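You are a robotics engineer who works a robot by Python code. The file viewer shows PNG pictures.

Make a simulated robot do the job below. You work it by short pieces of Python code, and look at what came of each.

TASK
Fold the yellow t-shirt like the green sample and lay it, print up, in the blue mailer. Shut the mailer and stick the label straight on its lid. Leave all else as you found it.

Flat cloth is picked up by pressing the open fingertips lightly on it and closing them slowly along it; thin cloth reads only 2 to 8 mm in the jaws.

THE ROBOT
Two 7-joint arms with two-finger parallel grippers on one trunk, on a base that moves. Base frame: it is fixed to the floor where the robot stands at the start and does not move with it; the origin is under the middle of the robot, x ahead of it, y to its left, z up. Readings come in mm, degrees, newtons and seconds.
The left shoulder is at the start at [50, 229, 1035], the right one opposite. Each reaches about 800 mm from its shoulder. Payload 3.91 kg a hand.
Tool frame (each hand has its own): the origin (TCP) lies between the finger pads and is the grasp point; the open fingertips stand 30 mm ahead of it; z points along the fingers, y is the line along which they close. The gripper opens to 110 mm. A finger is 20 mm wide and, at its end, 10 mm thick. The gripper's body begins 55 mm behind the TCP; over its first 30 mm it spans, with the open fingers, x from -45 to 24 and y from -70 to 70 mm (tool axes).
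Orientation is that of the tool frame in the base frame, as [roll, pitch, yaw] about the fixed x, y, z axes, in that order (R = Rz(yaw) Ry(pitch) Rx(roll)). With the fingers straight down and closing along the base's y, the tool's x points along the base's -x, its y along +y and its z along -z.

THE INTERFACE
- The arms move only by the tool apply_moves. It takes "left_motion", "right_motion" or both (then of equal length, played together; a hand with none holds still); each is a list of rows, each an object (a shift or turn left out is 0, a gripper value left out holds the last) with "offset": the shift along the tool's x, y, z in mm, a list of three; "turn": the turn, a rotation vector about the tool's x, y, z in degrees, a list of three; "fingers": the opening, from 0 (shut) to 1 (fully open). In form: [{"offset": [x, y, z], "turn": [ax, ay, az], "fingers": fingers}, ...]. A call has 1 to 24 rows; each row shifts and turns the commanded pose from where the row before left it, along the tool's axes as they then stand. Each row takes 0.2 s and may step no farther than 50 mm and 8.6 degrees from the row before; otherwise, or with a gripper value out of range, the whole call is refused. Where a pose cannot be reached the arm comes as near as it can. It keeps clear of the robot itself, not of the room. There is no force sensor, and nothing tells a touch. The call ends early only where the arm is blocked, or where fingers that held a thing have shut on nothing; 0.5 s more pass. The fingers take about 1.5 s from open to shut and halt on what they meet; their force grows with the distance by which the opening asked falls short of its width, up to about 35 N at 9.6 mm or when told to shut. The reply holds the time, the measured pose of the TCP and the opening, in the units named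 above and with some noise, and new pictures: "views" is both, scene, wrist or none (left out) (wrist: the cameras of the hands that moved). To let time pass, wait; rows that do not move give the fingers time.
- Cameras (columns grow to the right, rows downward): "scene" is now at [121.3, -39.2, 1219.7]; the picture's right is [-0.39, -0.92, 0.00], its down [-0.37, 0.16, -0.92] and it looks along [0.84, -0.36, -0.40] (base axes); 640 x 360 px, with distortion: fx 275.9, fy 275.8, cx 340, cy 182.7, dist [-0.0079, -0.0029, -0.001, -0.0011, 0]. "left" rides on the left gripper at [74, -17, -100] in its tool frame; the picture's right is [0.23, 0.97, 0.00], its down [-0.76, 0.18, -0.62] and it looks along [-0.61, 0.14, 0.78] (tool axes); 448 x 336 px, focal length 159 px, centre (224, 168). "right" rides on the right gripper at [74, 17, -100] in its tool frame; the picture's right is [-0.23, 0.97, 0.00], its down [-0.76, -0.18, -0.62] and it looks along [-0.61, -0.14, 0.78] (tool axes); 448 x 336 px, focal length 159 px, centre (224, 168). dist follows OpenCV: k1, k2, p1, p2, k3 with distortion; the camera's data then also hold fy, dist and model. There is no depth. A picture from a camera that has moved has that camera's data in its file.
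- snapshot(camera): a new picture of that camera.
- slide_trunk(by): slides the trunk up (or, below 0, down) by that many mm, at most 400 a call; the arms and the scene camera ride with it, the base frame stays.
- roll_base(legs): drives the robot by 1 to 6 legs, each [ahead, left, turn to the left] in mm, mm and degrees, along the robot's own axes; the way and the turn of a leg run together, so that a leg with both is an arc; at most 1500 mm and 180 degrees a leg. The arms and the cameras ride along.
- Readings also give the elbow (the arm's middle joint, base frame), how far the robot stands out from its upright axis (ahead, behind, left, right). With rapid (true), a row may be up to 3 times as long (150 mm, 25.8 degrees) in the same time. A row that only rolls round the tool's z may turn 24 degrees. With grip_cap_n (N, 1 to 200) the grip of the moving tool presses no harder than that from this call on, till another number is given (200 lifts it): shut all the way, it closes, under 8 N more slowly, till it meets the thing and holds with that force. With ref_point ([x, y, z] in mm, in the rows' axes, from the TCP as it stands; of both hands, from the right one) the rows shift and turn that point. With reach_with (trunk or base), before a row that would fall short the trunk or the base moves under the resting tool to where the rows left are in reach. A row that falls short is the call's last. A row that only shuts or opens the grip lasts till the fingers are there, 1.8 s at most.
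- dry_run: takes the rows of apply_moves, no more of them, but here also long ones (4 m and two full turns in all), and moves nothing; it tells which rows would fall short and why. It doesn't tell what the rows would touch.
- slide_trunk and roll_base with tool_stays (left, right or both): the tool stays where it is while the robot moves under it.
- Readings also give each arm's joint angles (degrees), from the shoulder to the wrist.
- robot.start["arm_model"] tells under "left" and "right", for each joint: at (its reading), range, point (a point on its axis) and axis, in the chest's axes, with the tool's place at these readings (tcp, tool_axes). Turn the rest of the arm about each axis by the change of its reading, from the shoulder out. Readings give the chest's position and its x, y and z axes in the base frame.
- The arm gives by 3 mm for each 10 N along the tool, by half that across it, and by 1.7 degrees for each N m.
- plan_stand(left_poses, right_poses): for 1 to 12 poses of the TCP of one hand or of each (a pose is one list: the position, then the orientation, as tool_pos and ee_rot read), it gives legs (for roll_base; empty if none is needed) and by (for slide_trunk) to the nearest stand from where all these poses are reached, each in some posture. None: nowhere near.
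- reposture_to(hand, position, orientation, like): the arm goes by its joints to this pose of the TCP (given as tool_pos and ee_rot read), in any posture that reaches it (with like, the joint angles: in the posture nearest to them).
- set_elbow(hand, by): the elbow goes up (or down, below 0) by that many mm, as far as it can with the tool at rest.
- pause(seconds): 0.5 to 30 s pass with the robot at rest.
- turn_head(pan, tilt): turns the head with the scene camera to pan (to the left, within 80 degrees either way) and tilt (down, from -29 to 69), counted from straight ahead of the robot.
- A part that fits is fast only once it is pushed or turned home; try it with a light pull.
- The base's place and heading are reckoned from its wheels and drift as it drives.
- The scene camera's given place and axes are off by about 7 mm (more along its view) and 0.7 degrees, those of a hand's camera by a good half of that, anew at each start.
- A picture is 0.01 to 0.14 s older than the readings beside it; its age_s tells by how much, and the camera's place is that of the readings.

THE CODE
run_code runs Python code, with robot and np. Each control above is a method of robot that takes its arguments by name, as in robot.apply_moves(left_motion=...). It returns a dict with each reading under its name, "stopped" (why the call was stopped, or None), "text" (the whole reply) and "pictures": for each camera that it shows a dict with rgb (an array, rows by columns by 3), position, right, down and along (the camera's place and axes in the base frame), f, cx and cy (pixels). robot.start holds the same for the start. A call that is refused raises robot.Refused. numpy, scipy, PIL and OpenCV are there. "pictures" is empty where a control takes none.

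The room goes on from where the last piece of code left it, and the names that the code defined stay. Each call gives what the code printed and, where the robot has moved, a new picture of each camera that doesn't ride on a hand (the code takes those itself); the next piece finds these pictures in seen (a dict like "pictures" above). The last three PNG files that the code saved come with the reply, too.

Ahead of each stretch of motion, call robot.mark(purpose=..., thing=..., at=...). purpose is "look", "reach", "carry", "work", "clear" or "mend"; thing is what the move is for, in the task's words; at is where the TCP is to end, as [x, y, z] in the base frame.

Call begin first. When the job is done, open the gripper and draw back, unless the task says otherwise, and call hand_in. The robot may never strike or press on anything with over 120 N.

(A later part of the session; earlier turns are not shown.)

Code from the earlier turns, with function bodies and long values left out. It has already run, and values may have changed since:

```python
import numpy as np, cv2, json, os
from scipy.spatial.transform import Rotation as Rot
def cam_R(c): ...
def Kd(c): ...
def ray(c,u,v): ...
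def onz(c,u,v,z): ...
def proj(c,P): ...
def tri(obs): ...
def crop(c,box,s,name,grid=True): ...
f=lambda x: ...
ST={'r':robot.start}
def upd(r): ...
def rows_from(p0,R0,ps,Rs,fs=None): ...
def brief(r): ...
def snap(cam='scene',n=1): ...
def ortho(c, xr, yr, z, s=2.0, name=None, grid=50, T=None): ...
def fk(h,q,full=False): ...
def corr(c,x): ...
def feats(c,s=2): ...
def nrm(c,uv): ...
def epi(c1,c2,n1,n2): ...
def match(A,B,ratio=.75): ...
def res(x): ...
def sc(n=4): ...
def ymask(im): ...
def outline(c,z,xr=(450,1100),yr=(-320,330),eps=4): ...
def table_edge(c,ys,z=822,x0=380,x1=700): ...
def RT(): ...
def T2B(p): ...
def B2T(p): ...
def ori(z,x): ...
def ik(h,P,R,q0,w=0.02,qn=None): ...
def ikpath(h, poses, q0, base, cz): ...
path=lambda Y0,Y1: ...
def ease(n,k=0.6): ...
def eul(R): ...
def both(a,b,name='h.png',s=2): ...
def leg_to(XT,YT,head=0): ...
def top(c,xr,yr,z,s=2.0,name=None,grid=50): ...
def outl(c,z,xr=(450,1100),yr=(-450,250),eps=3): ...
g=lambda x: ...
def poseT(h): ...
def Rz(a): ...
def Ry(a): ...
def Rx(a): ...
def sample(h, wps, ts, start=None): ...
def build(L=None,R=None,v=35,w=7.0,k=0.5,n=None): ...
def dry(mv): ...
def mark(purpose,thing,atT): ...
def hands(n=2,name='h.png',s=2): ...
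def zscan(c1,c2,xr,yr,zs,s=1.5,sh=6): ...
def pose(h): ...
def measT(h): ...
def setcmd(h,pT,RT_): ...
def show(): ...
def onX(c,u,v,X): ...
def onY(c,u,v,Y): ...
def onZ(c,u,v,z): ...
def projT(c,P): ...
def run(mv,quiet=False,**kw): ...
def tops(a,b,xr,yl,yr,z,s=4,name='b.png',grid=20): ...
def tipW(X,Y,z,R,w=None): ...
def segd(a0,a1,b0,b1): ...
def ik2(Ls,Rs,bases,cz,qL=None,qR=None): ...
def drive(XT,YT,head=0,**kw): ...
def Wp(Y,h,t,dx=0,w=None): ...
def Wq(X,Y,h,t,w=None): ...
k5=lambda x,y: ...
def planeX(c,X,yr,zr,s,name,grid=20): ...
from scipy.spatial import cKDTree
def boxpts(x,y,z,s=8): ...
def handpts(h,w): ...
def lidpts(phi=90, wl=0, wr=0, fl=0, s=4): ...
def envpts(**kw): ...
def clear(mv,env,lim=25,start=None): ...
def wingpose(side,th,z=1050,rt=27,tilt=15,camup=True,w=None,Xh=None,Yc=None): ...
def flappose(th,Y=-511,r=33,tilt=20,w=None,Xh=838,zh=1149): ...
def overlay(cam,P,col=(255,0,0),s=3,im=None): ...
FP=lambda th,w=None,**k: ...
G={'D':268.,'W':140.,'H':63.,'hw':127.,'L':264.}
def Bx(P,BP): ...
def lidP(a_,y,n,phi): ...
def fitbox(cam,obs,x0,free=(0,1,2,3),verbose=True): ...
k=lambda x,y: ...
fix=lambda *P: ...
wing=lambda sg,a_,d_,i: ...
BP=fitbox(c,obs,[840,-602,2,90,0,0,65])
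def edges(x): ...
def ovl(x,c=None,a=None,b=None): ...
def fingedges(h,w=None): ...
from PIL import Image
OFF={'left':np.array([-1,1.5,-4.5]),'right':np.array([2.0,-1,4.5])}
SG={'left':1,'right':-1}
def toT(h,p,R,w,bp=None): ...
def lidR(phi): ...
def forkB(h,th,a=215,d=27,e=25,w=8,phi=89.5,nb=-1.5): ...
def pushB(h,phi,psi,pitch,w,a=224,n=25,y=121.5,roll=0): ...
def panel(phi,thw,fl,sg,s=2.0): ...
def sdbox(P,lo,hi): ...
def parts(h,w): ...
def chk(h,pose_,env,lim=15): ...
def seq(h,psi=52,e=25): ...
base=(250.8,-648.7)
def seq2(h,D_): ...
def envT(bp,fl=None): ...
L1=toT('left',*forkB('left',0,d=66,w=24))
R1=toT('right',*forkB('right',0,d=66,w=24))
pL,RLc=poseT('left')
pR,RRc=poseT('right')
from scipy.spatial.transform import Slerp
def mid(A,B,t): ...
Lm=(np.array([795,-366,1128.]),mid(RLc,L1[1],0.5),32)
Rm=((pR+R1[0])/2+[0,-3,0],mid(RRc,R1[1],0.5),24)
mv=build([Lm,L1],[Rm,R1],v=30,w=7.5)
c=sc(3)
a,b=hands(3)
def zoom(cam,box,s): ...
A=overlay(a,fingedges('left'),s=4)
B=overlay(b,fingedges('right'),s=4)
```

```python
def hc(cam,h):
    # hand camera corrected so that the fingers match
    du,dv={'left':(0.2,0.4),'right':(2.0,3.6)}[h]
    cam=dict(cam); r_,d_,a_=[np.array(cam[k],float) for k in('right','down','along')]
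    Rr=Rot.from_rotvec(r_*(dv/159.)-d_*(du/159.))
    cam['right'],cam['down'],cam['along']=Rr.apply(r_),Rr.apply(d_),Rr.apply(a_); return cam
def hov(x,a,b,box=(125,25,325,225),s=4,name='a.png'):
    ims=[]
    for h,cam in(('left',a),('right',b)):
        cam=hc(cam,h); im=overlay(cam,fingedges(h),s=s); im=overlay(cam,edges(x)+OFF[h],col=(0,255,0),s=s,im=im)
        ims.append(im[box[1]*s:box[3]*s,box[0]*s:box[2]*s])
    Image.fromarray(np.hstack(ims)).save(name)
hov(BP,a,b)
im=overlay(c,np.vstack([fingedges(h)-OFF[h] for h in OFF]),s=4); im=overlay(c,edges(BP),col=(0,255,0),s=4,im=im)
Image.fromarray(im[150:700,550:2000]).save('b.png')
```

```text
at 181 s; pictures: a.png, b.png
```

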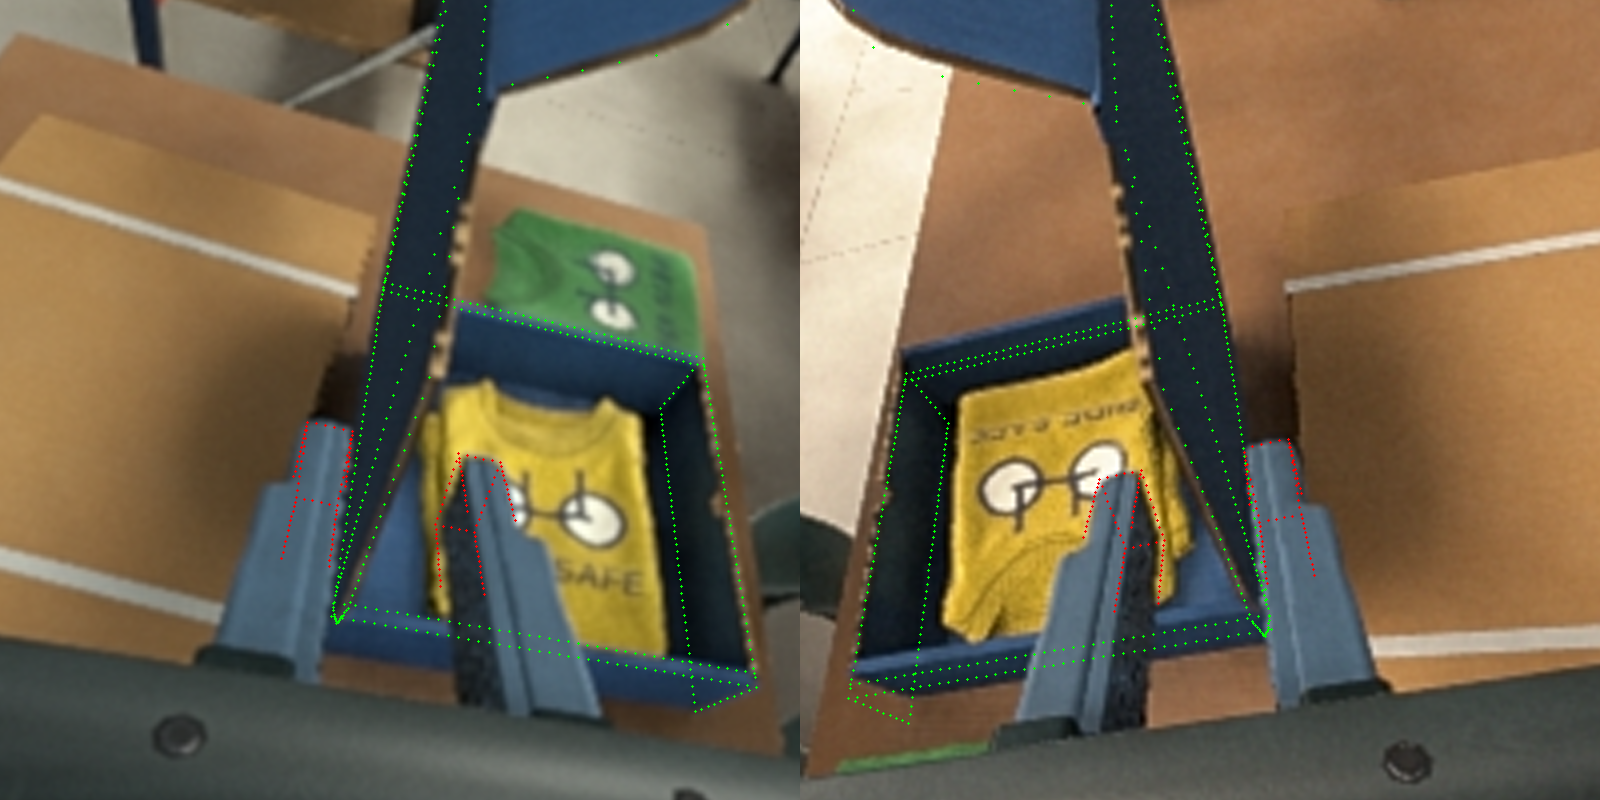

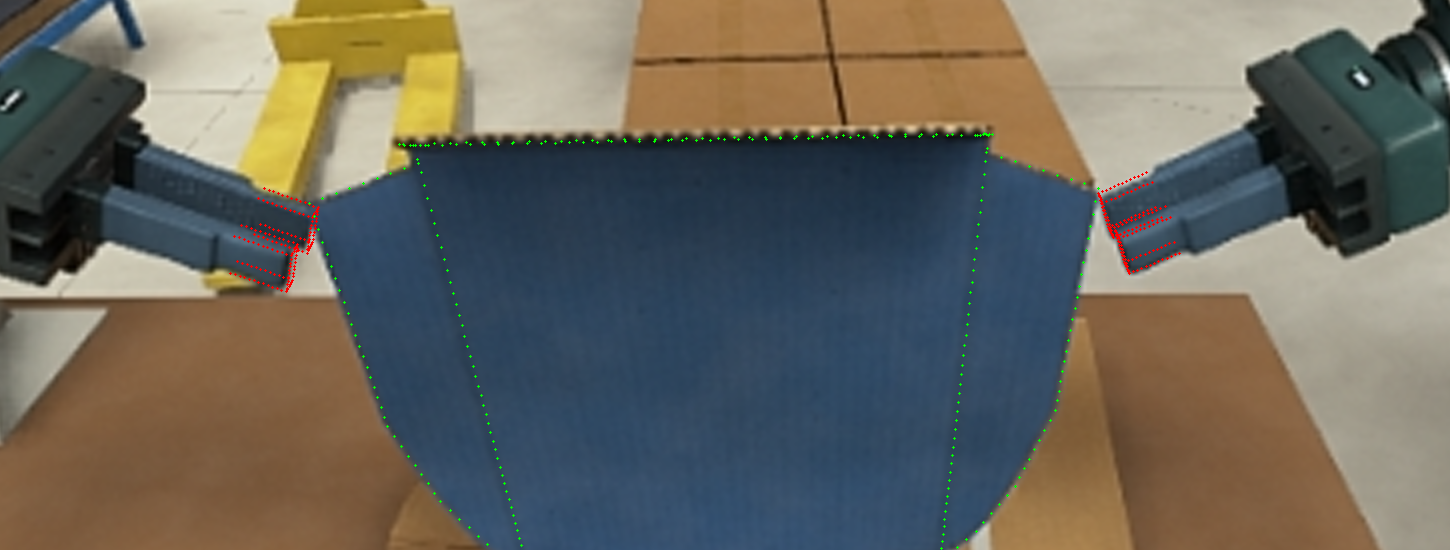

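```python
OFF['left']=np.array([-1,0.3,-4.5])
def FK_(h,th,**k): return toT(h,*forkB(h,th,nb=-0.5*np.cos(np.radians(th)),**k))
mv=build([FK_('left',0,d=46,w=20),FK_('left',0,w=9)],[FK_('right',0,d=46,w=20),FK_('right',0,w=9)],v=12,n=5)
run(mv)
ths=[13,26,39,52,64,76]
mv=build([FK_('left',t,w=9) for t in ths],[FK_('right',t,w=9) for t in ths],v=20,w=6.5)
dry(mv)
a,b=hands(2)
```

```text
5 rows
t 182.7 stopped None chestz 1214.2
  left [ 833.9 -418.5 1108.6] z [0.04, -0.91, -0.42] x [0.01, -0.42, 0.91] w 8.5 q [68, 40, -47, 57, -57, 87, -75] elb [ 531. -229. 1133.] err [-1.2 -0.2  0.4] 0.1
  right [ 853.2 -781.5 1116.7] z [-0.04, 0.91, -0.42] x [-0.02, 0.42, 0.91] w 9.9 q [87, 33, -88, 51, -28, 76, -84] elb [  570. -1027.  1202.] err [-0.1  0.1 -0.5] 0.3
16 rows: every row is in reach
at 183 s; pictures: scene, h.png
```

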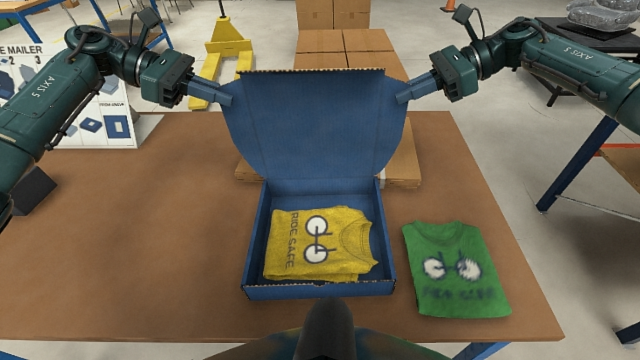

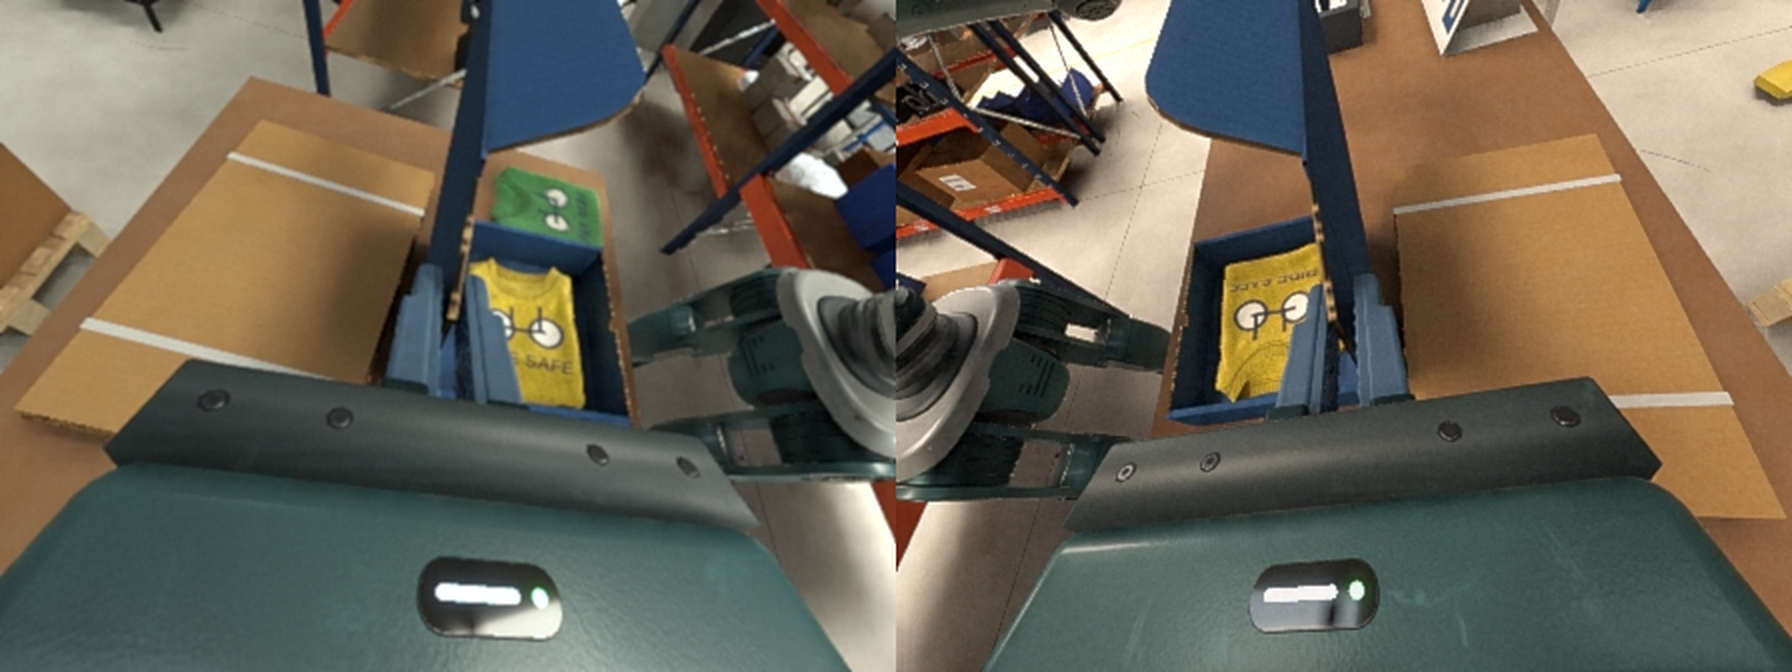

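```python
mark('work','fold in the side wings of the mailer lid',FK_('left',76)[0])
run(mv)
c=sc(3); a,b=hands(3)
x=BP.copy(); x[4]=x[5]=72
im=overlay(c,np.vstack([fingedges(h)-OFF[h] for h in OFF]),s=4); im=overlay(c,edges(x),col=(0,255,0),s=4,im=im)
Image.fromarray(im[50:1300,550:2000]).save('b.png')
```

```text
16 rows
t 186.4 stopped None chestz 1214.2
  left [ 782.2 -461.2 1108.7] z [0.89, -0.19, -0.41] x [0.4, -0.08, 0.91] w 9.2 q [53, 54, -53, 125, -156, 64, 56] elb [ 463. -178. 1106.] err [-1.7  0.4  1. ] 0.5
  right [ 798.  -746.1 1115.3] z [0.87, 0.26, -0.42] x [0.4, 0.11, 0.91] w 9.9 q [129, 28, -141, 119, 19, -46, -58] elb [  526. -1007.  1379.] err [-0.7 -3.3 -1.4] 0.3
at 186 s; pictures: scene, h.png, b.png
```

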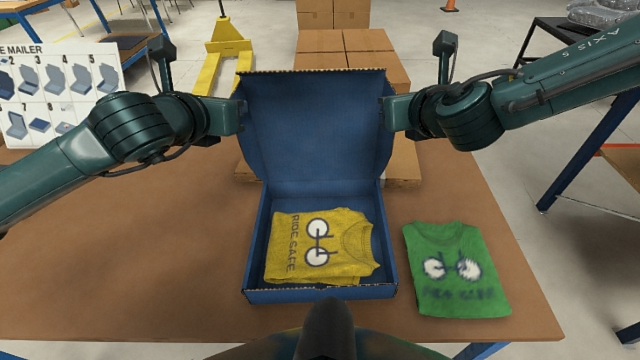

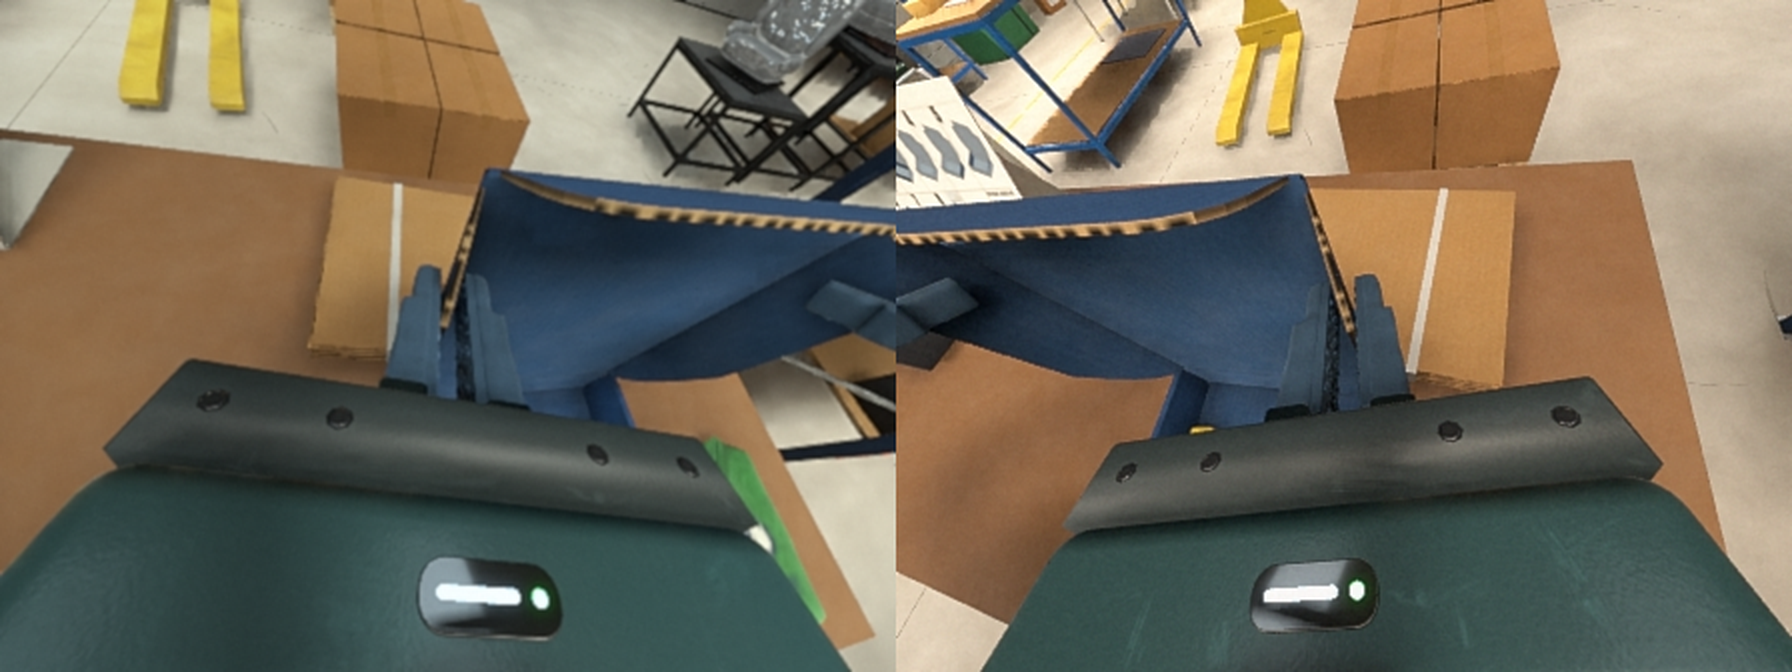

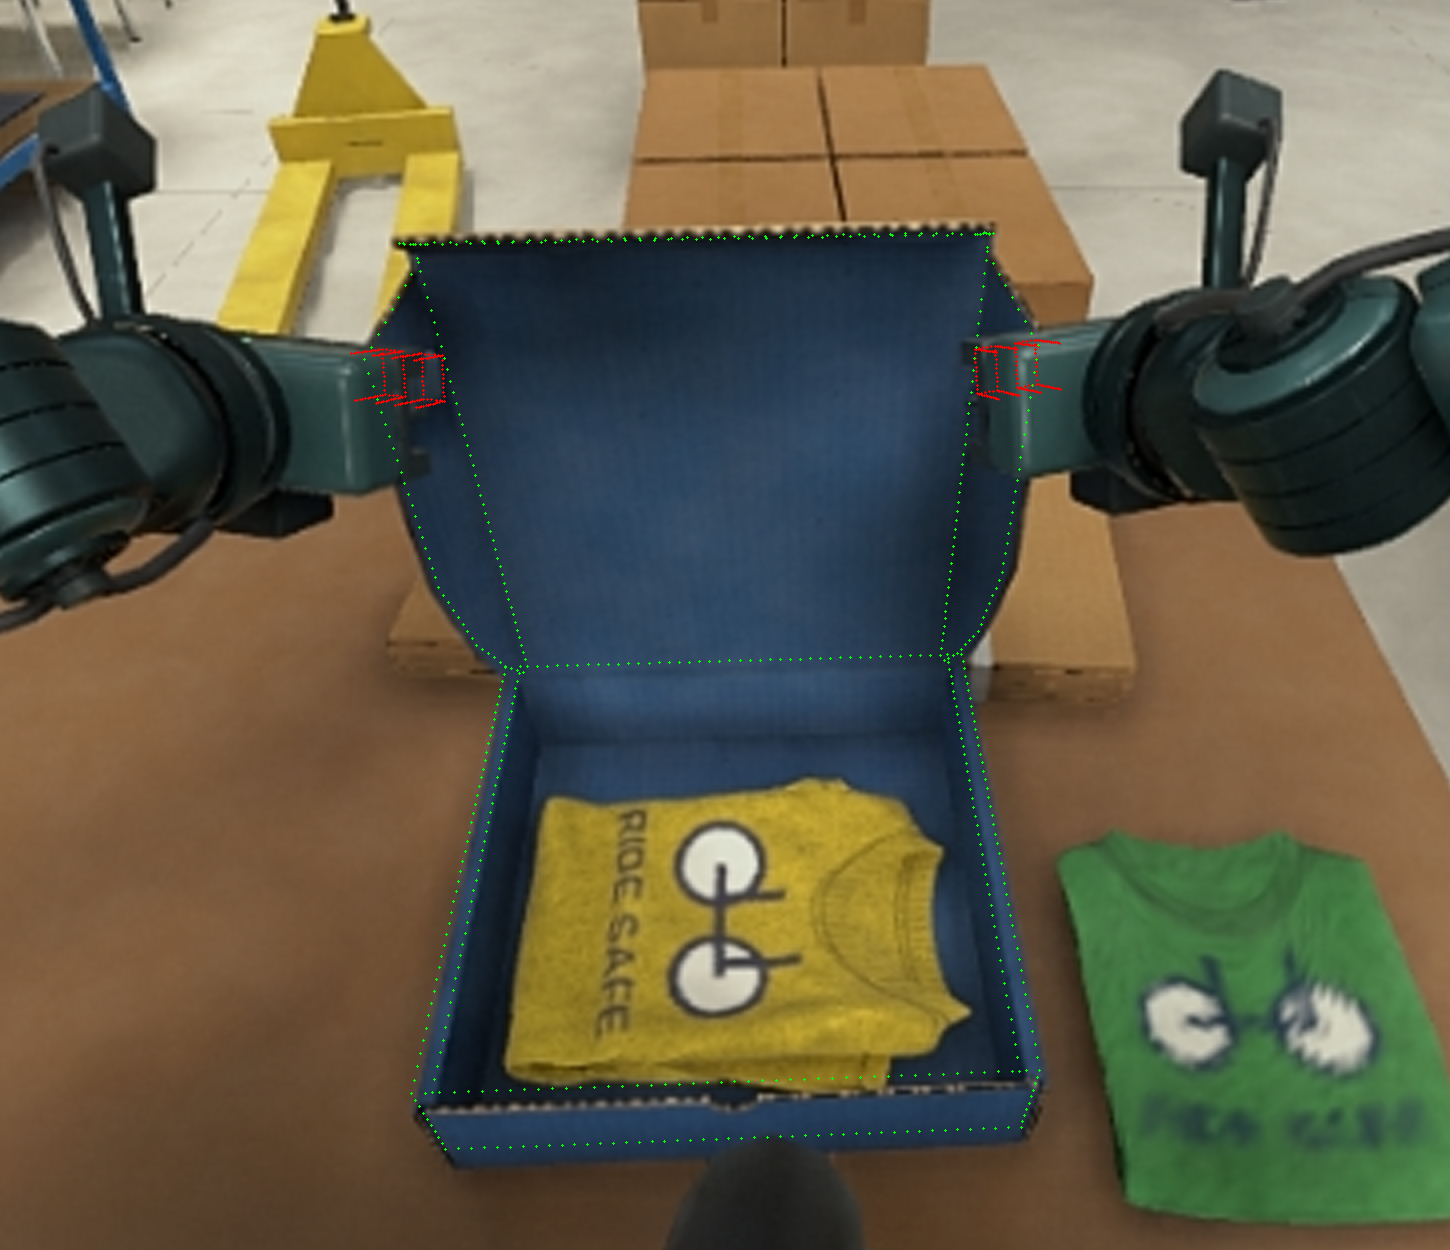

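```python
r=upd(robot.snapshot(camera='scene')) if False else None
def bz(u,v,x0=550,y0=50,s=4): return np.array([(u+x0+.5)/s-.5,(v+y0+.5)/s-.5])
Image.fromarray(cv2.resize(c['rgb'],None,fx=4,fy=4,interpolation=cv2.INTER_CUBIC)[50:1300,550:2000]).save('b.png')
def simarm(h,poses,q0=None,base_=None,sub=4):
    q=np.array(q0 if q0 is not None else ST['r'][h+'_joint angles'],float); o=np.r_[base if base_ is None else base_,ST['r']['chest position'][2]]
    prev=poseT(h)
    for P in poses:
        for t in np.linspace(0,1,sub+1)[1:]:
            q1,e=ik(h,prev[0]+(P[0]-prev[0])*t-o,mid(prev[1],P[1],t),q,w=0.15); dq=np.abs(q1-q).max(); q=q1
        prev=P; print(h,np.round(P[0]),np.round(q).astype(int),'e%.1f dq%.0f'%(e,dq),'el',np.round(fk(h,q,True)[2][3]+o))
D_=[(89.5,28,25,20,224,25,127),(89.5,42,25,31),(80,50,25,33),(70,58,25,34),(60,65,25,35),(50,72,25,35),(35,78,22,33),(20,80,15,30)]
for h in SG: simarm(h,[toT(h,*pushB(h,*x)) for x in D_])
```

```text
left [ 779. -470. 1108.] [  50   60  -51  123 -141   44   52] e0.1 dq5 el [ 438. -159. 1117.]
left [ 778. -472. 1109.] [  54   65  -56  117 -113   26   28] e0.5 dq10 el [ 426. -146. 1136.]
left [ 742. -470. 1101.] [ 49  71 -56 120 -86  19   2] e0.6 dq8 el [ 398. -133. 1146.]
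left [ 707. -467. 1086.] [ 32  72 -41 120 -57  22 -31] e0.4 dq7 el [ 369. -128. 1131.]
left [ 675. -465. 1065.] [ 15  71 -28 120 -41  29 -51] e0.2 dq4 el [ 345. -129. 1114.]
left [ 647. -463. 1038.] [  4  68 -22 118 -34  38 -63] e0.1 dq3 el [ 328. -134. 1094.]
left [ 616. -461.  988.] [ -5  63 -20 113 -32  47 -78] e0.1 dq3 el [ 307. -148. 1065.]
left [ 597. -461.  929.] [ -9  55 -20 105 -35  54 -92] e0.1 dq4 el [ 292. -170. 1030.]
right [ 793. -735. 1117.] [ 122   39 -134  118    6  -31  -55] e0.1 dq4 el [  520. -1061.  1336.]
right [ 792. -733. 1118.] [ 112   48 -124  113   -6  -12  -55] e0.2 dq5 el [  510. -1096.  1286.]
right [ 756. -738. 1110.] [ 103   56 -116  117  -12   -4  -57] e0.1 dq3 el [  487. -1124.  1248.]
right [ 721. -744. 1095.] [  88   62 -103  119  -15    6  -62] e0.2 dq4 el [  461. -1143.  1205.]
right [ 690. -749. 1074.] [ 73  66 -91 119 -12  14 -72] e0.2 dq3 el [  440. -1152.  1172.]
right [ 663. -753. 1047.] [ 62  67 -85 117  -8  24 -83] e0.1 dq2 el [  426. -1154.  1149.]
right [ 631. -757.  997.] [ 49  65 -82 113  -4  33 -98] e0.1 dq3 el [  414. -1151.  1121.]
right [ 613. -759.  938.] [  39   61  -79  106   -3   39 -115] e0.1 dq4 el [  407. -1141.  1087.]
at 186 s; pictures: b.png
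```

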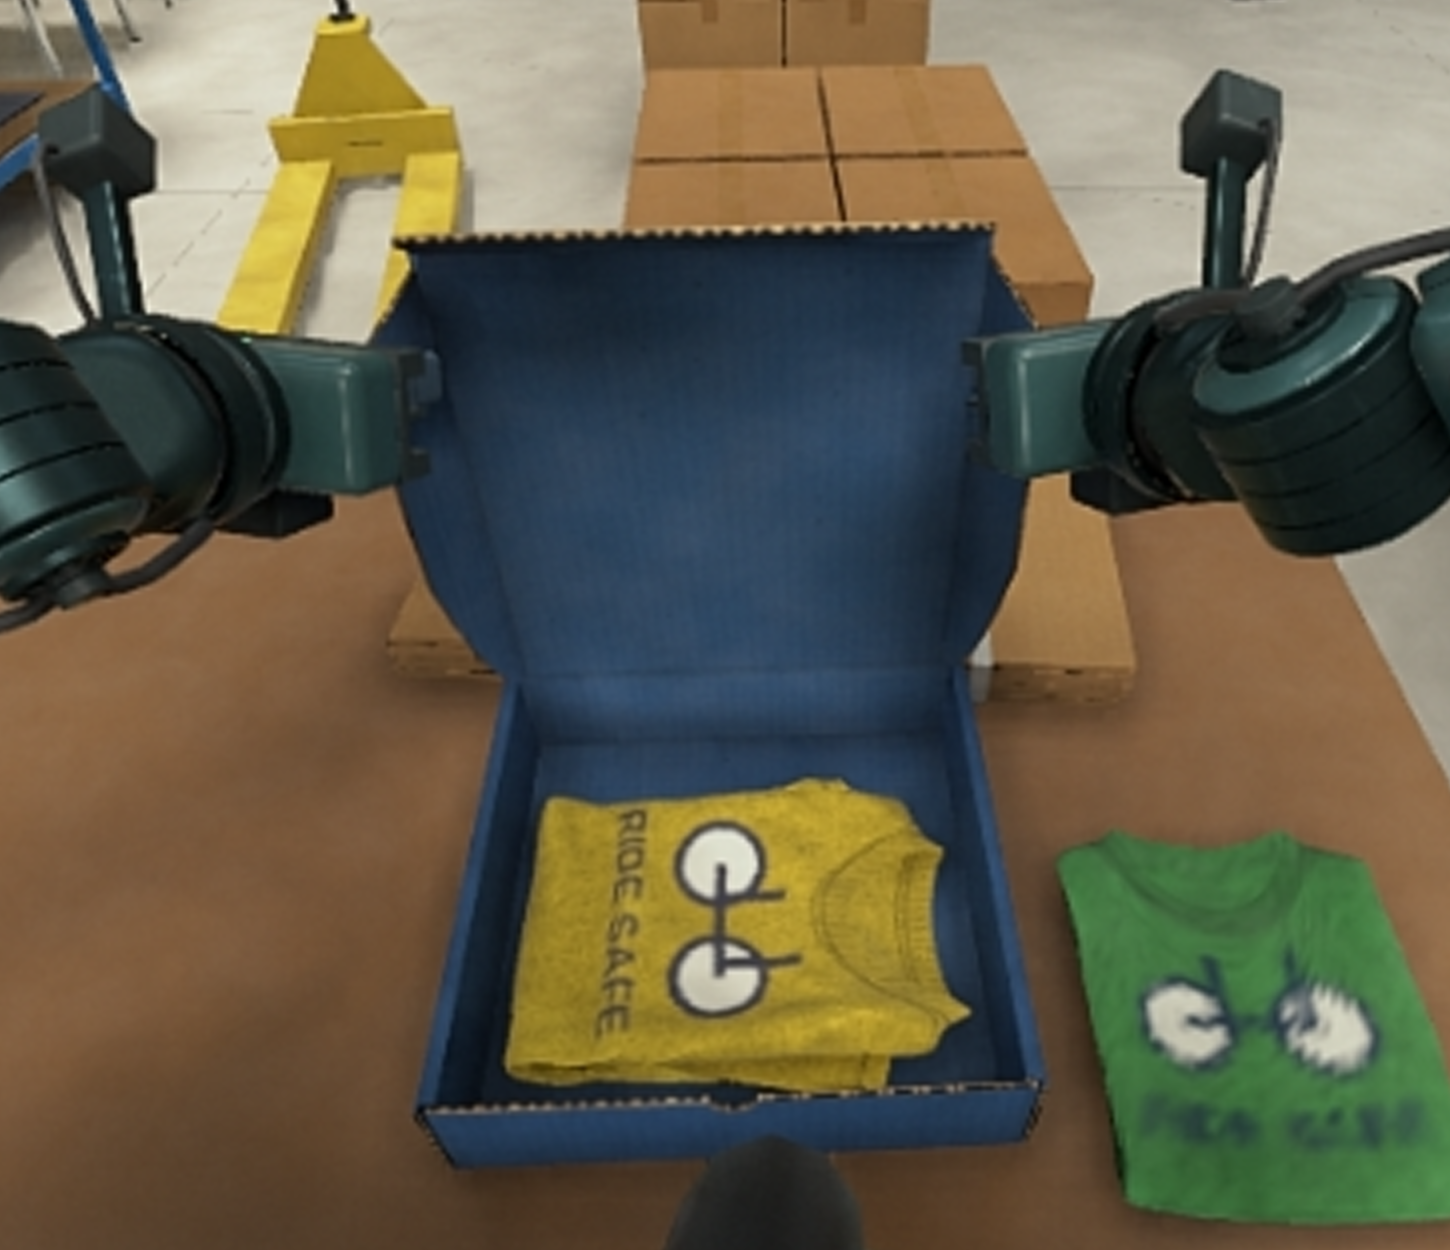

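```python
W,D,H=G['W'],G['D'],G['H']
obs=[(fix(-D,W,H),bz(417,1110)),(fix(-D,-W,H),bz(1044,1083)),(fix(-D,W,0),bz(454,1166)),(fix(-D,-W,0),bz(1031,1139)),
     (lambda x:lidP(0,127,0,x[3]),bz(527,674)),(lambda x:lidP(0,-127,0,x[3]),bz(946,664)),
     (lambda x:lidP(264,127,0,x[3]),bz(413,250)),(lambda x:lidP(264,-127,0,x[3]),bz(992,238))]
x=fitbox(c,obs,[845,-600,2.4,89.5,68,68,65])
x2=fitbox(c,obs[:6],x,free=(0,1,2))
x2[3]=x[3]
hov(x2,a,b,box=(125,50,325,250))
```

```text
[ 838.3 -601.4    2.8   89.9   68.    68.    65. ] [-0.4, 0.1, 1.4, -0.2, -1.1, -0.2, -0.3, -0.1, 0.1, 0.3, -0.5, -0.6, 0.2, 0.0, 0.4, -0.1]
[ 838.3 -602.     2.7   89.9   68.    68.    65. ] [-0.3, -0.0, 1.5, -0.0, -1.0, -0.3, -0.2, 0.1, 0.3, 0.2, -0.3, -0.6]
at 186 s; pictures: a.png
```

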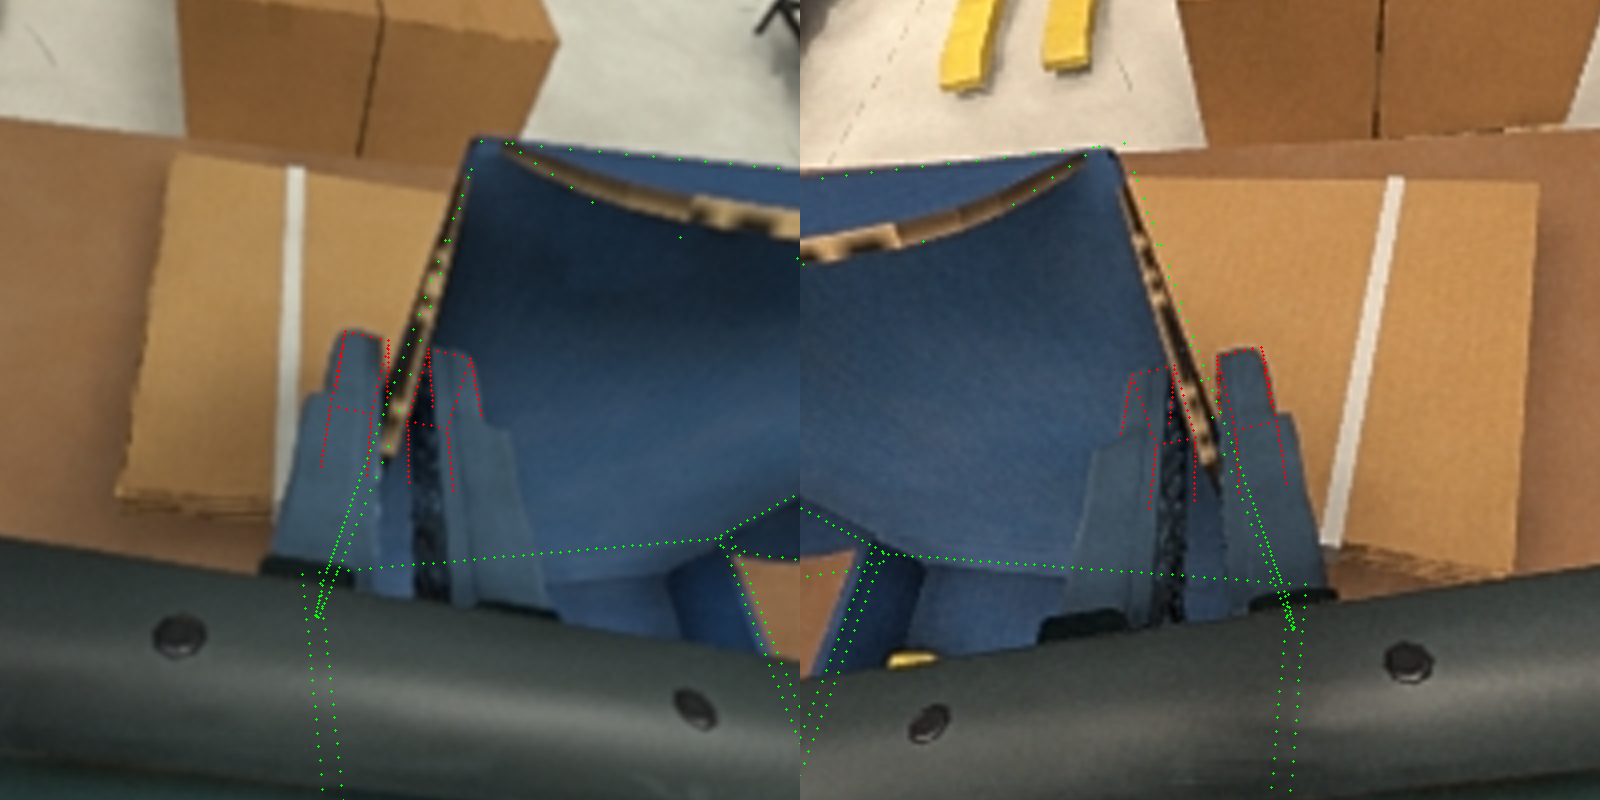

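```python
BP=np.array([838.5,-601,2.7,90.3,68,68,65])
for h in SG:
    p,R=poseT(h); w=ST['r'][h+'_width']; s=1 if h=='right' else -1
    for nm,pp in(('cmd',poseT(h)),('meas',measT(h))):
        q=Rz(-BP[2]).apply(pp[0]+pp[1].apply([10,s*w/2,30])-OFF[h]-[BP[0],BP[1],822]); print(h,nm,q)
def PB(h,phi,psi,pit,w,a=224,n=23,y=120.5): return toT(h,*pushB(h,phi,psi,pit,w,a,n,y))
C_=[(90.3,24,25,18,224,22.5,130),(90.3,33,25,27,224,23,125),(90.3,42,25,34)]
for x in C_: print(chk('left',pushB('left',*(list(x)+[224,23,120.5])[:7]),panel(90.3,{24:86,33:98,42:109}[x[1]],65,1)))
mv=build([PB('left',*x) for x in C_],[PB('right',*x) for x in C_],v=8,w=5)
dry(mv)
```

```text
left cmd [-15.4 138.2 286.9]
left meas [-17.  138.5 288. ]
right cmd [ -16.6 -136.1  286.9]
right meas [ -17.5 -139.4  285.4]
{'f+:wing': 6.1, 'f-:wing': -0.3}
{'f+:wing': 5.3, 'f-:wing': -0.1}
{'f+:wing': 5.6, 'f-:wing': 0.3}
8 rows: every row is in reach
at 186 s; pictures: scene
```

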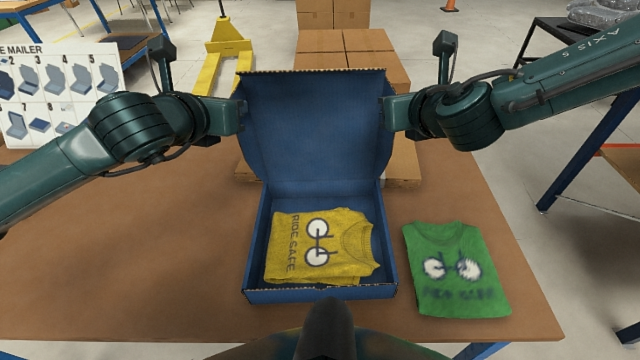

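```python
def PB(h,phi,psi,pit,w,a=224,n=21,y=121): return toT(h,*pushB(h,phi,psi,pit,w,a,n,y))
C_=[(90.3,23,25,19,224,20,131),(90.3,32,25,29,224,21,125.5),(90.3,42,25,37)]
mv=build([PB('left',*x) for x in C_],[PB('right',*x) for x in C_],v=8,w=4.5)
run(mv)
c=sc(3); a,b=hands(3)
x=BP.copy(); x[4]=x[5]=105
hov(x,a,b,box=(125,50,325,250))
im=overlay(c,edges(x),col=(0,255,0),s=4); Image.fromarray(im[50:1300,550:2000]).save('b.png')
```

```text
9 rows
t 188.7 stopped None chestz 1214.6
  left [ 775. -472. 1111.] z [0.72, -0.62, -0.32] x [0.42, 0.02, 0.91] w 36.1 q [53, 64, -55, 118, -117, 27, 32] elb [ 425. -146. 1134.] err [-1.   4.2  0.8] 1.0
  right [ 792.3 -737.  1117.8] z [0.65, 0.69, -0.31] x [0.42, 0.01, 0.91] w 36.3 q [110, 49, -122, 113, 1, -12, -63] elb [  505. -1099.  1278.] err [ 1.2 -5.2 -1.4] 1.1
at 189 s; pictures: scene, h.png, a.png, b.png
```

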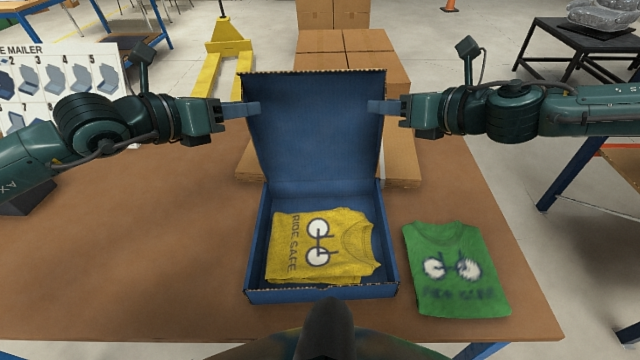

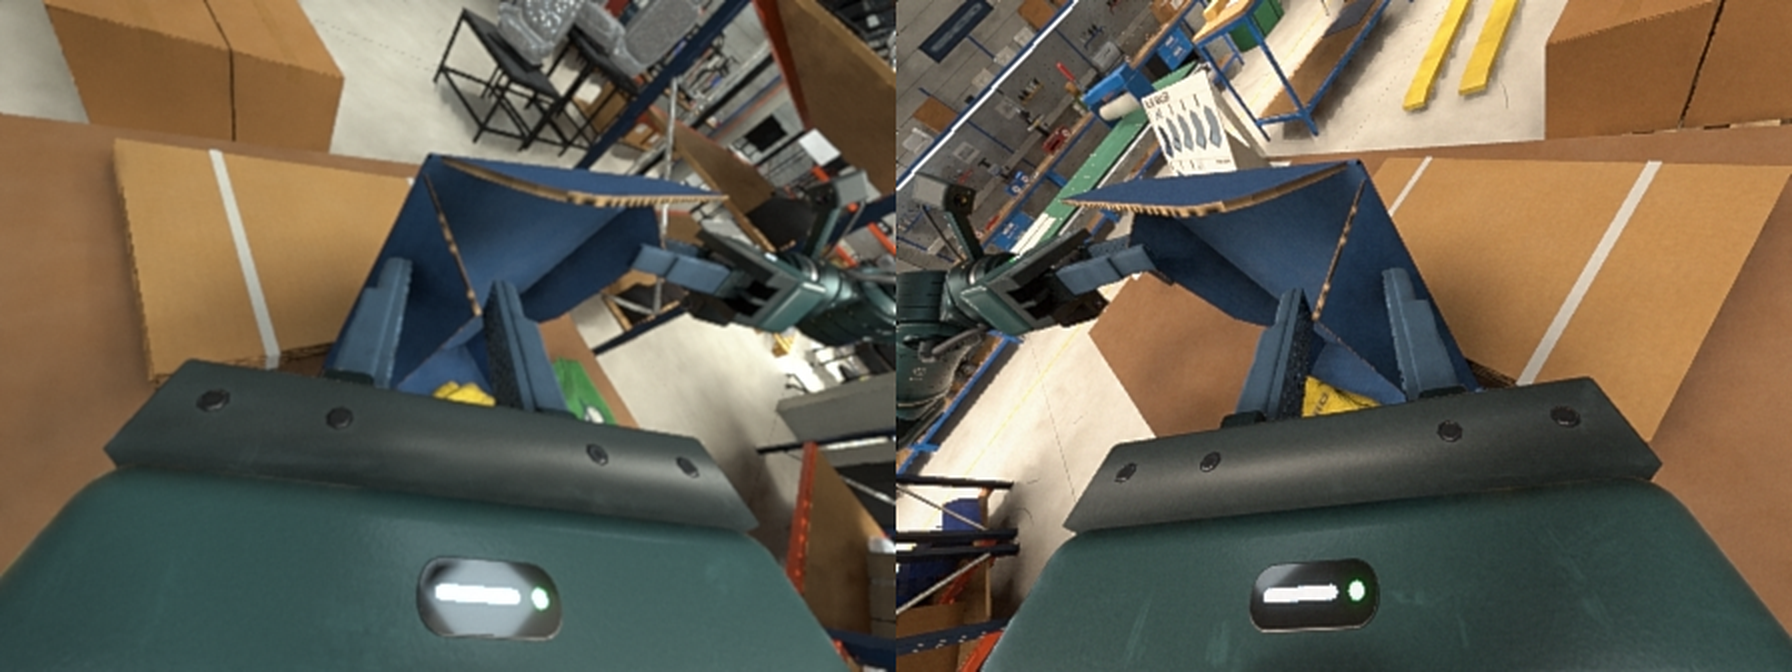

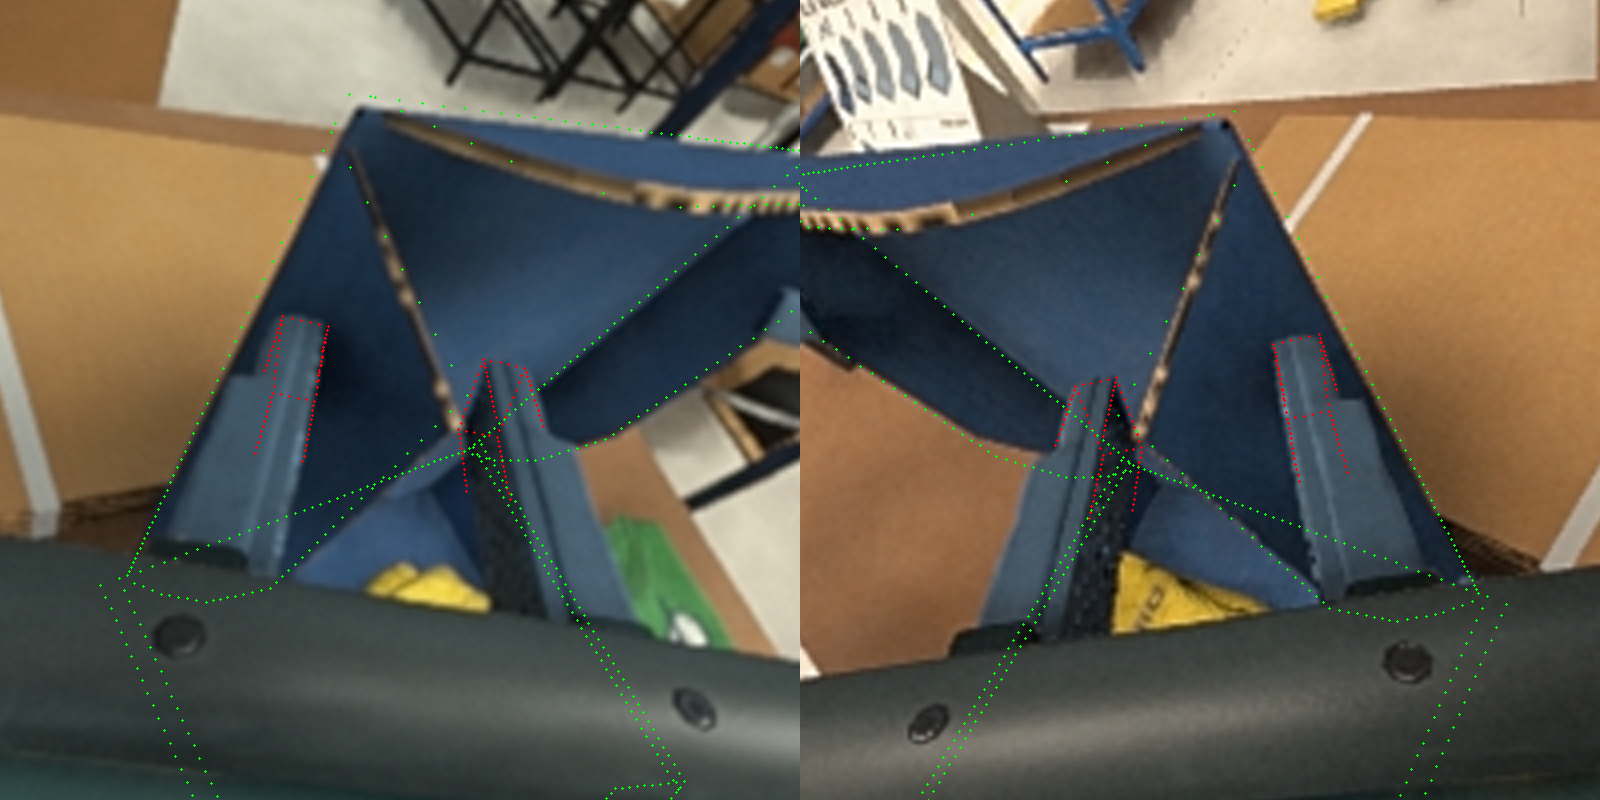

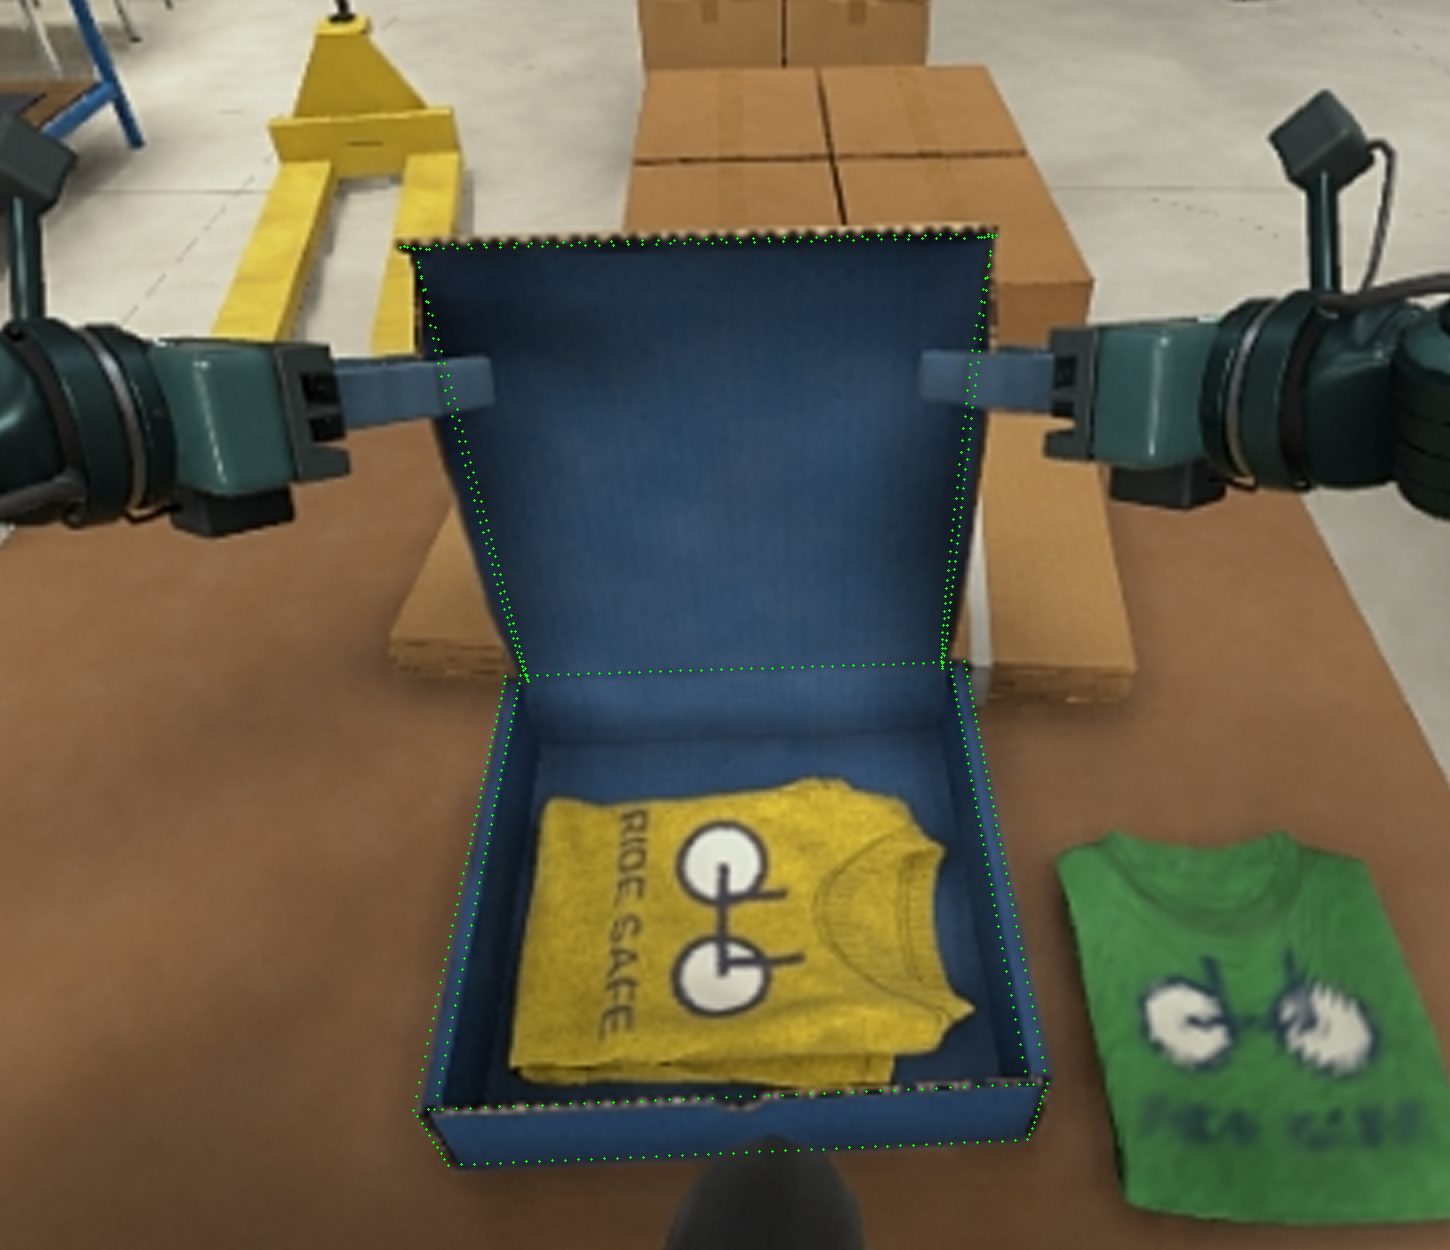

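```python
BP=np.array([838.5,-602,2.9,90,101,101,65])
D1=[(80,49,25,38),(70,56,25,38),(60,63,25,38),(48,71,25,38)]
for x in D1: print(chk('left',pushB('left',*x,224,21,123),panel(x[0],102,65,1)))
mv=build([PB('left',*x) for x in D1],[PB('right',*x) for x in D1],v=18,w=4)
dry(mv)
mark('work','lower the mailer lid with its wings held in',PB('left',20,80,15,32)[0])
run(mv)
c=sc(3); a,b=hands(3)
x=BP.copy(); x[3]=48
hov(x,a,b,box=(100,40,350,290),s=3)
im=overlay(c,edges(x),col=(0,255,0),s=4); Image.fromarray(im[250:1350,550:2000]).save('b.png')
```

```text
{'f+:wing': 8.3, 'f-:wing': -0.1}
{'f+:wing': 7.7, 'f-:wing': -0.4}
{'f+:wing': 8.7, 'f-:wing': -0.3}
{'f+:wing': 12.7, 'f-:wing': -0.4, 'f+:flap': 11.5}
12 rows: every row is in reach
12 rows
t 191.4 stopped None chestz 1213.5
  left [ 635.4 -466.2 1036.9] z [0.36, -0.92, -0.14] x [0.42, 0.03, 0.91] w 39.1 q [5, 73, -27, 121, -27, 31, -70] elb [ 324. -124. 1117.] err [-0.3  2.4  1.3] 0.8
  right [ 653.6 -759.1 1045.1] z [0.26, 0.96, -0.14] x [0.42, 0.02, 0.91] w 39.1 q [63, 69, -88, 119, -4, 23, -87] elb [  415. -1158.  1156.] err [ 0.4 -3.3  0.5] 0.8
at 191 s; pictures: scene, h.png, a.png, b.png
```

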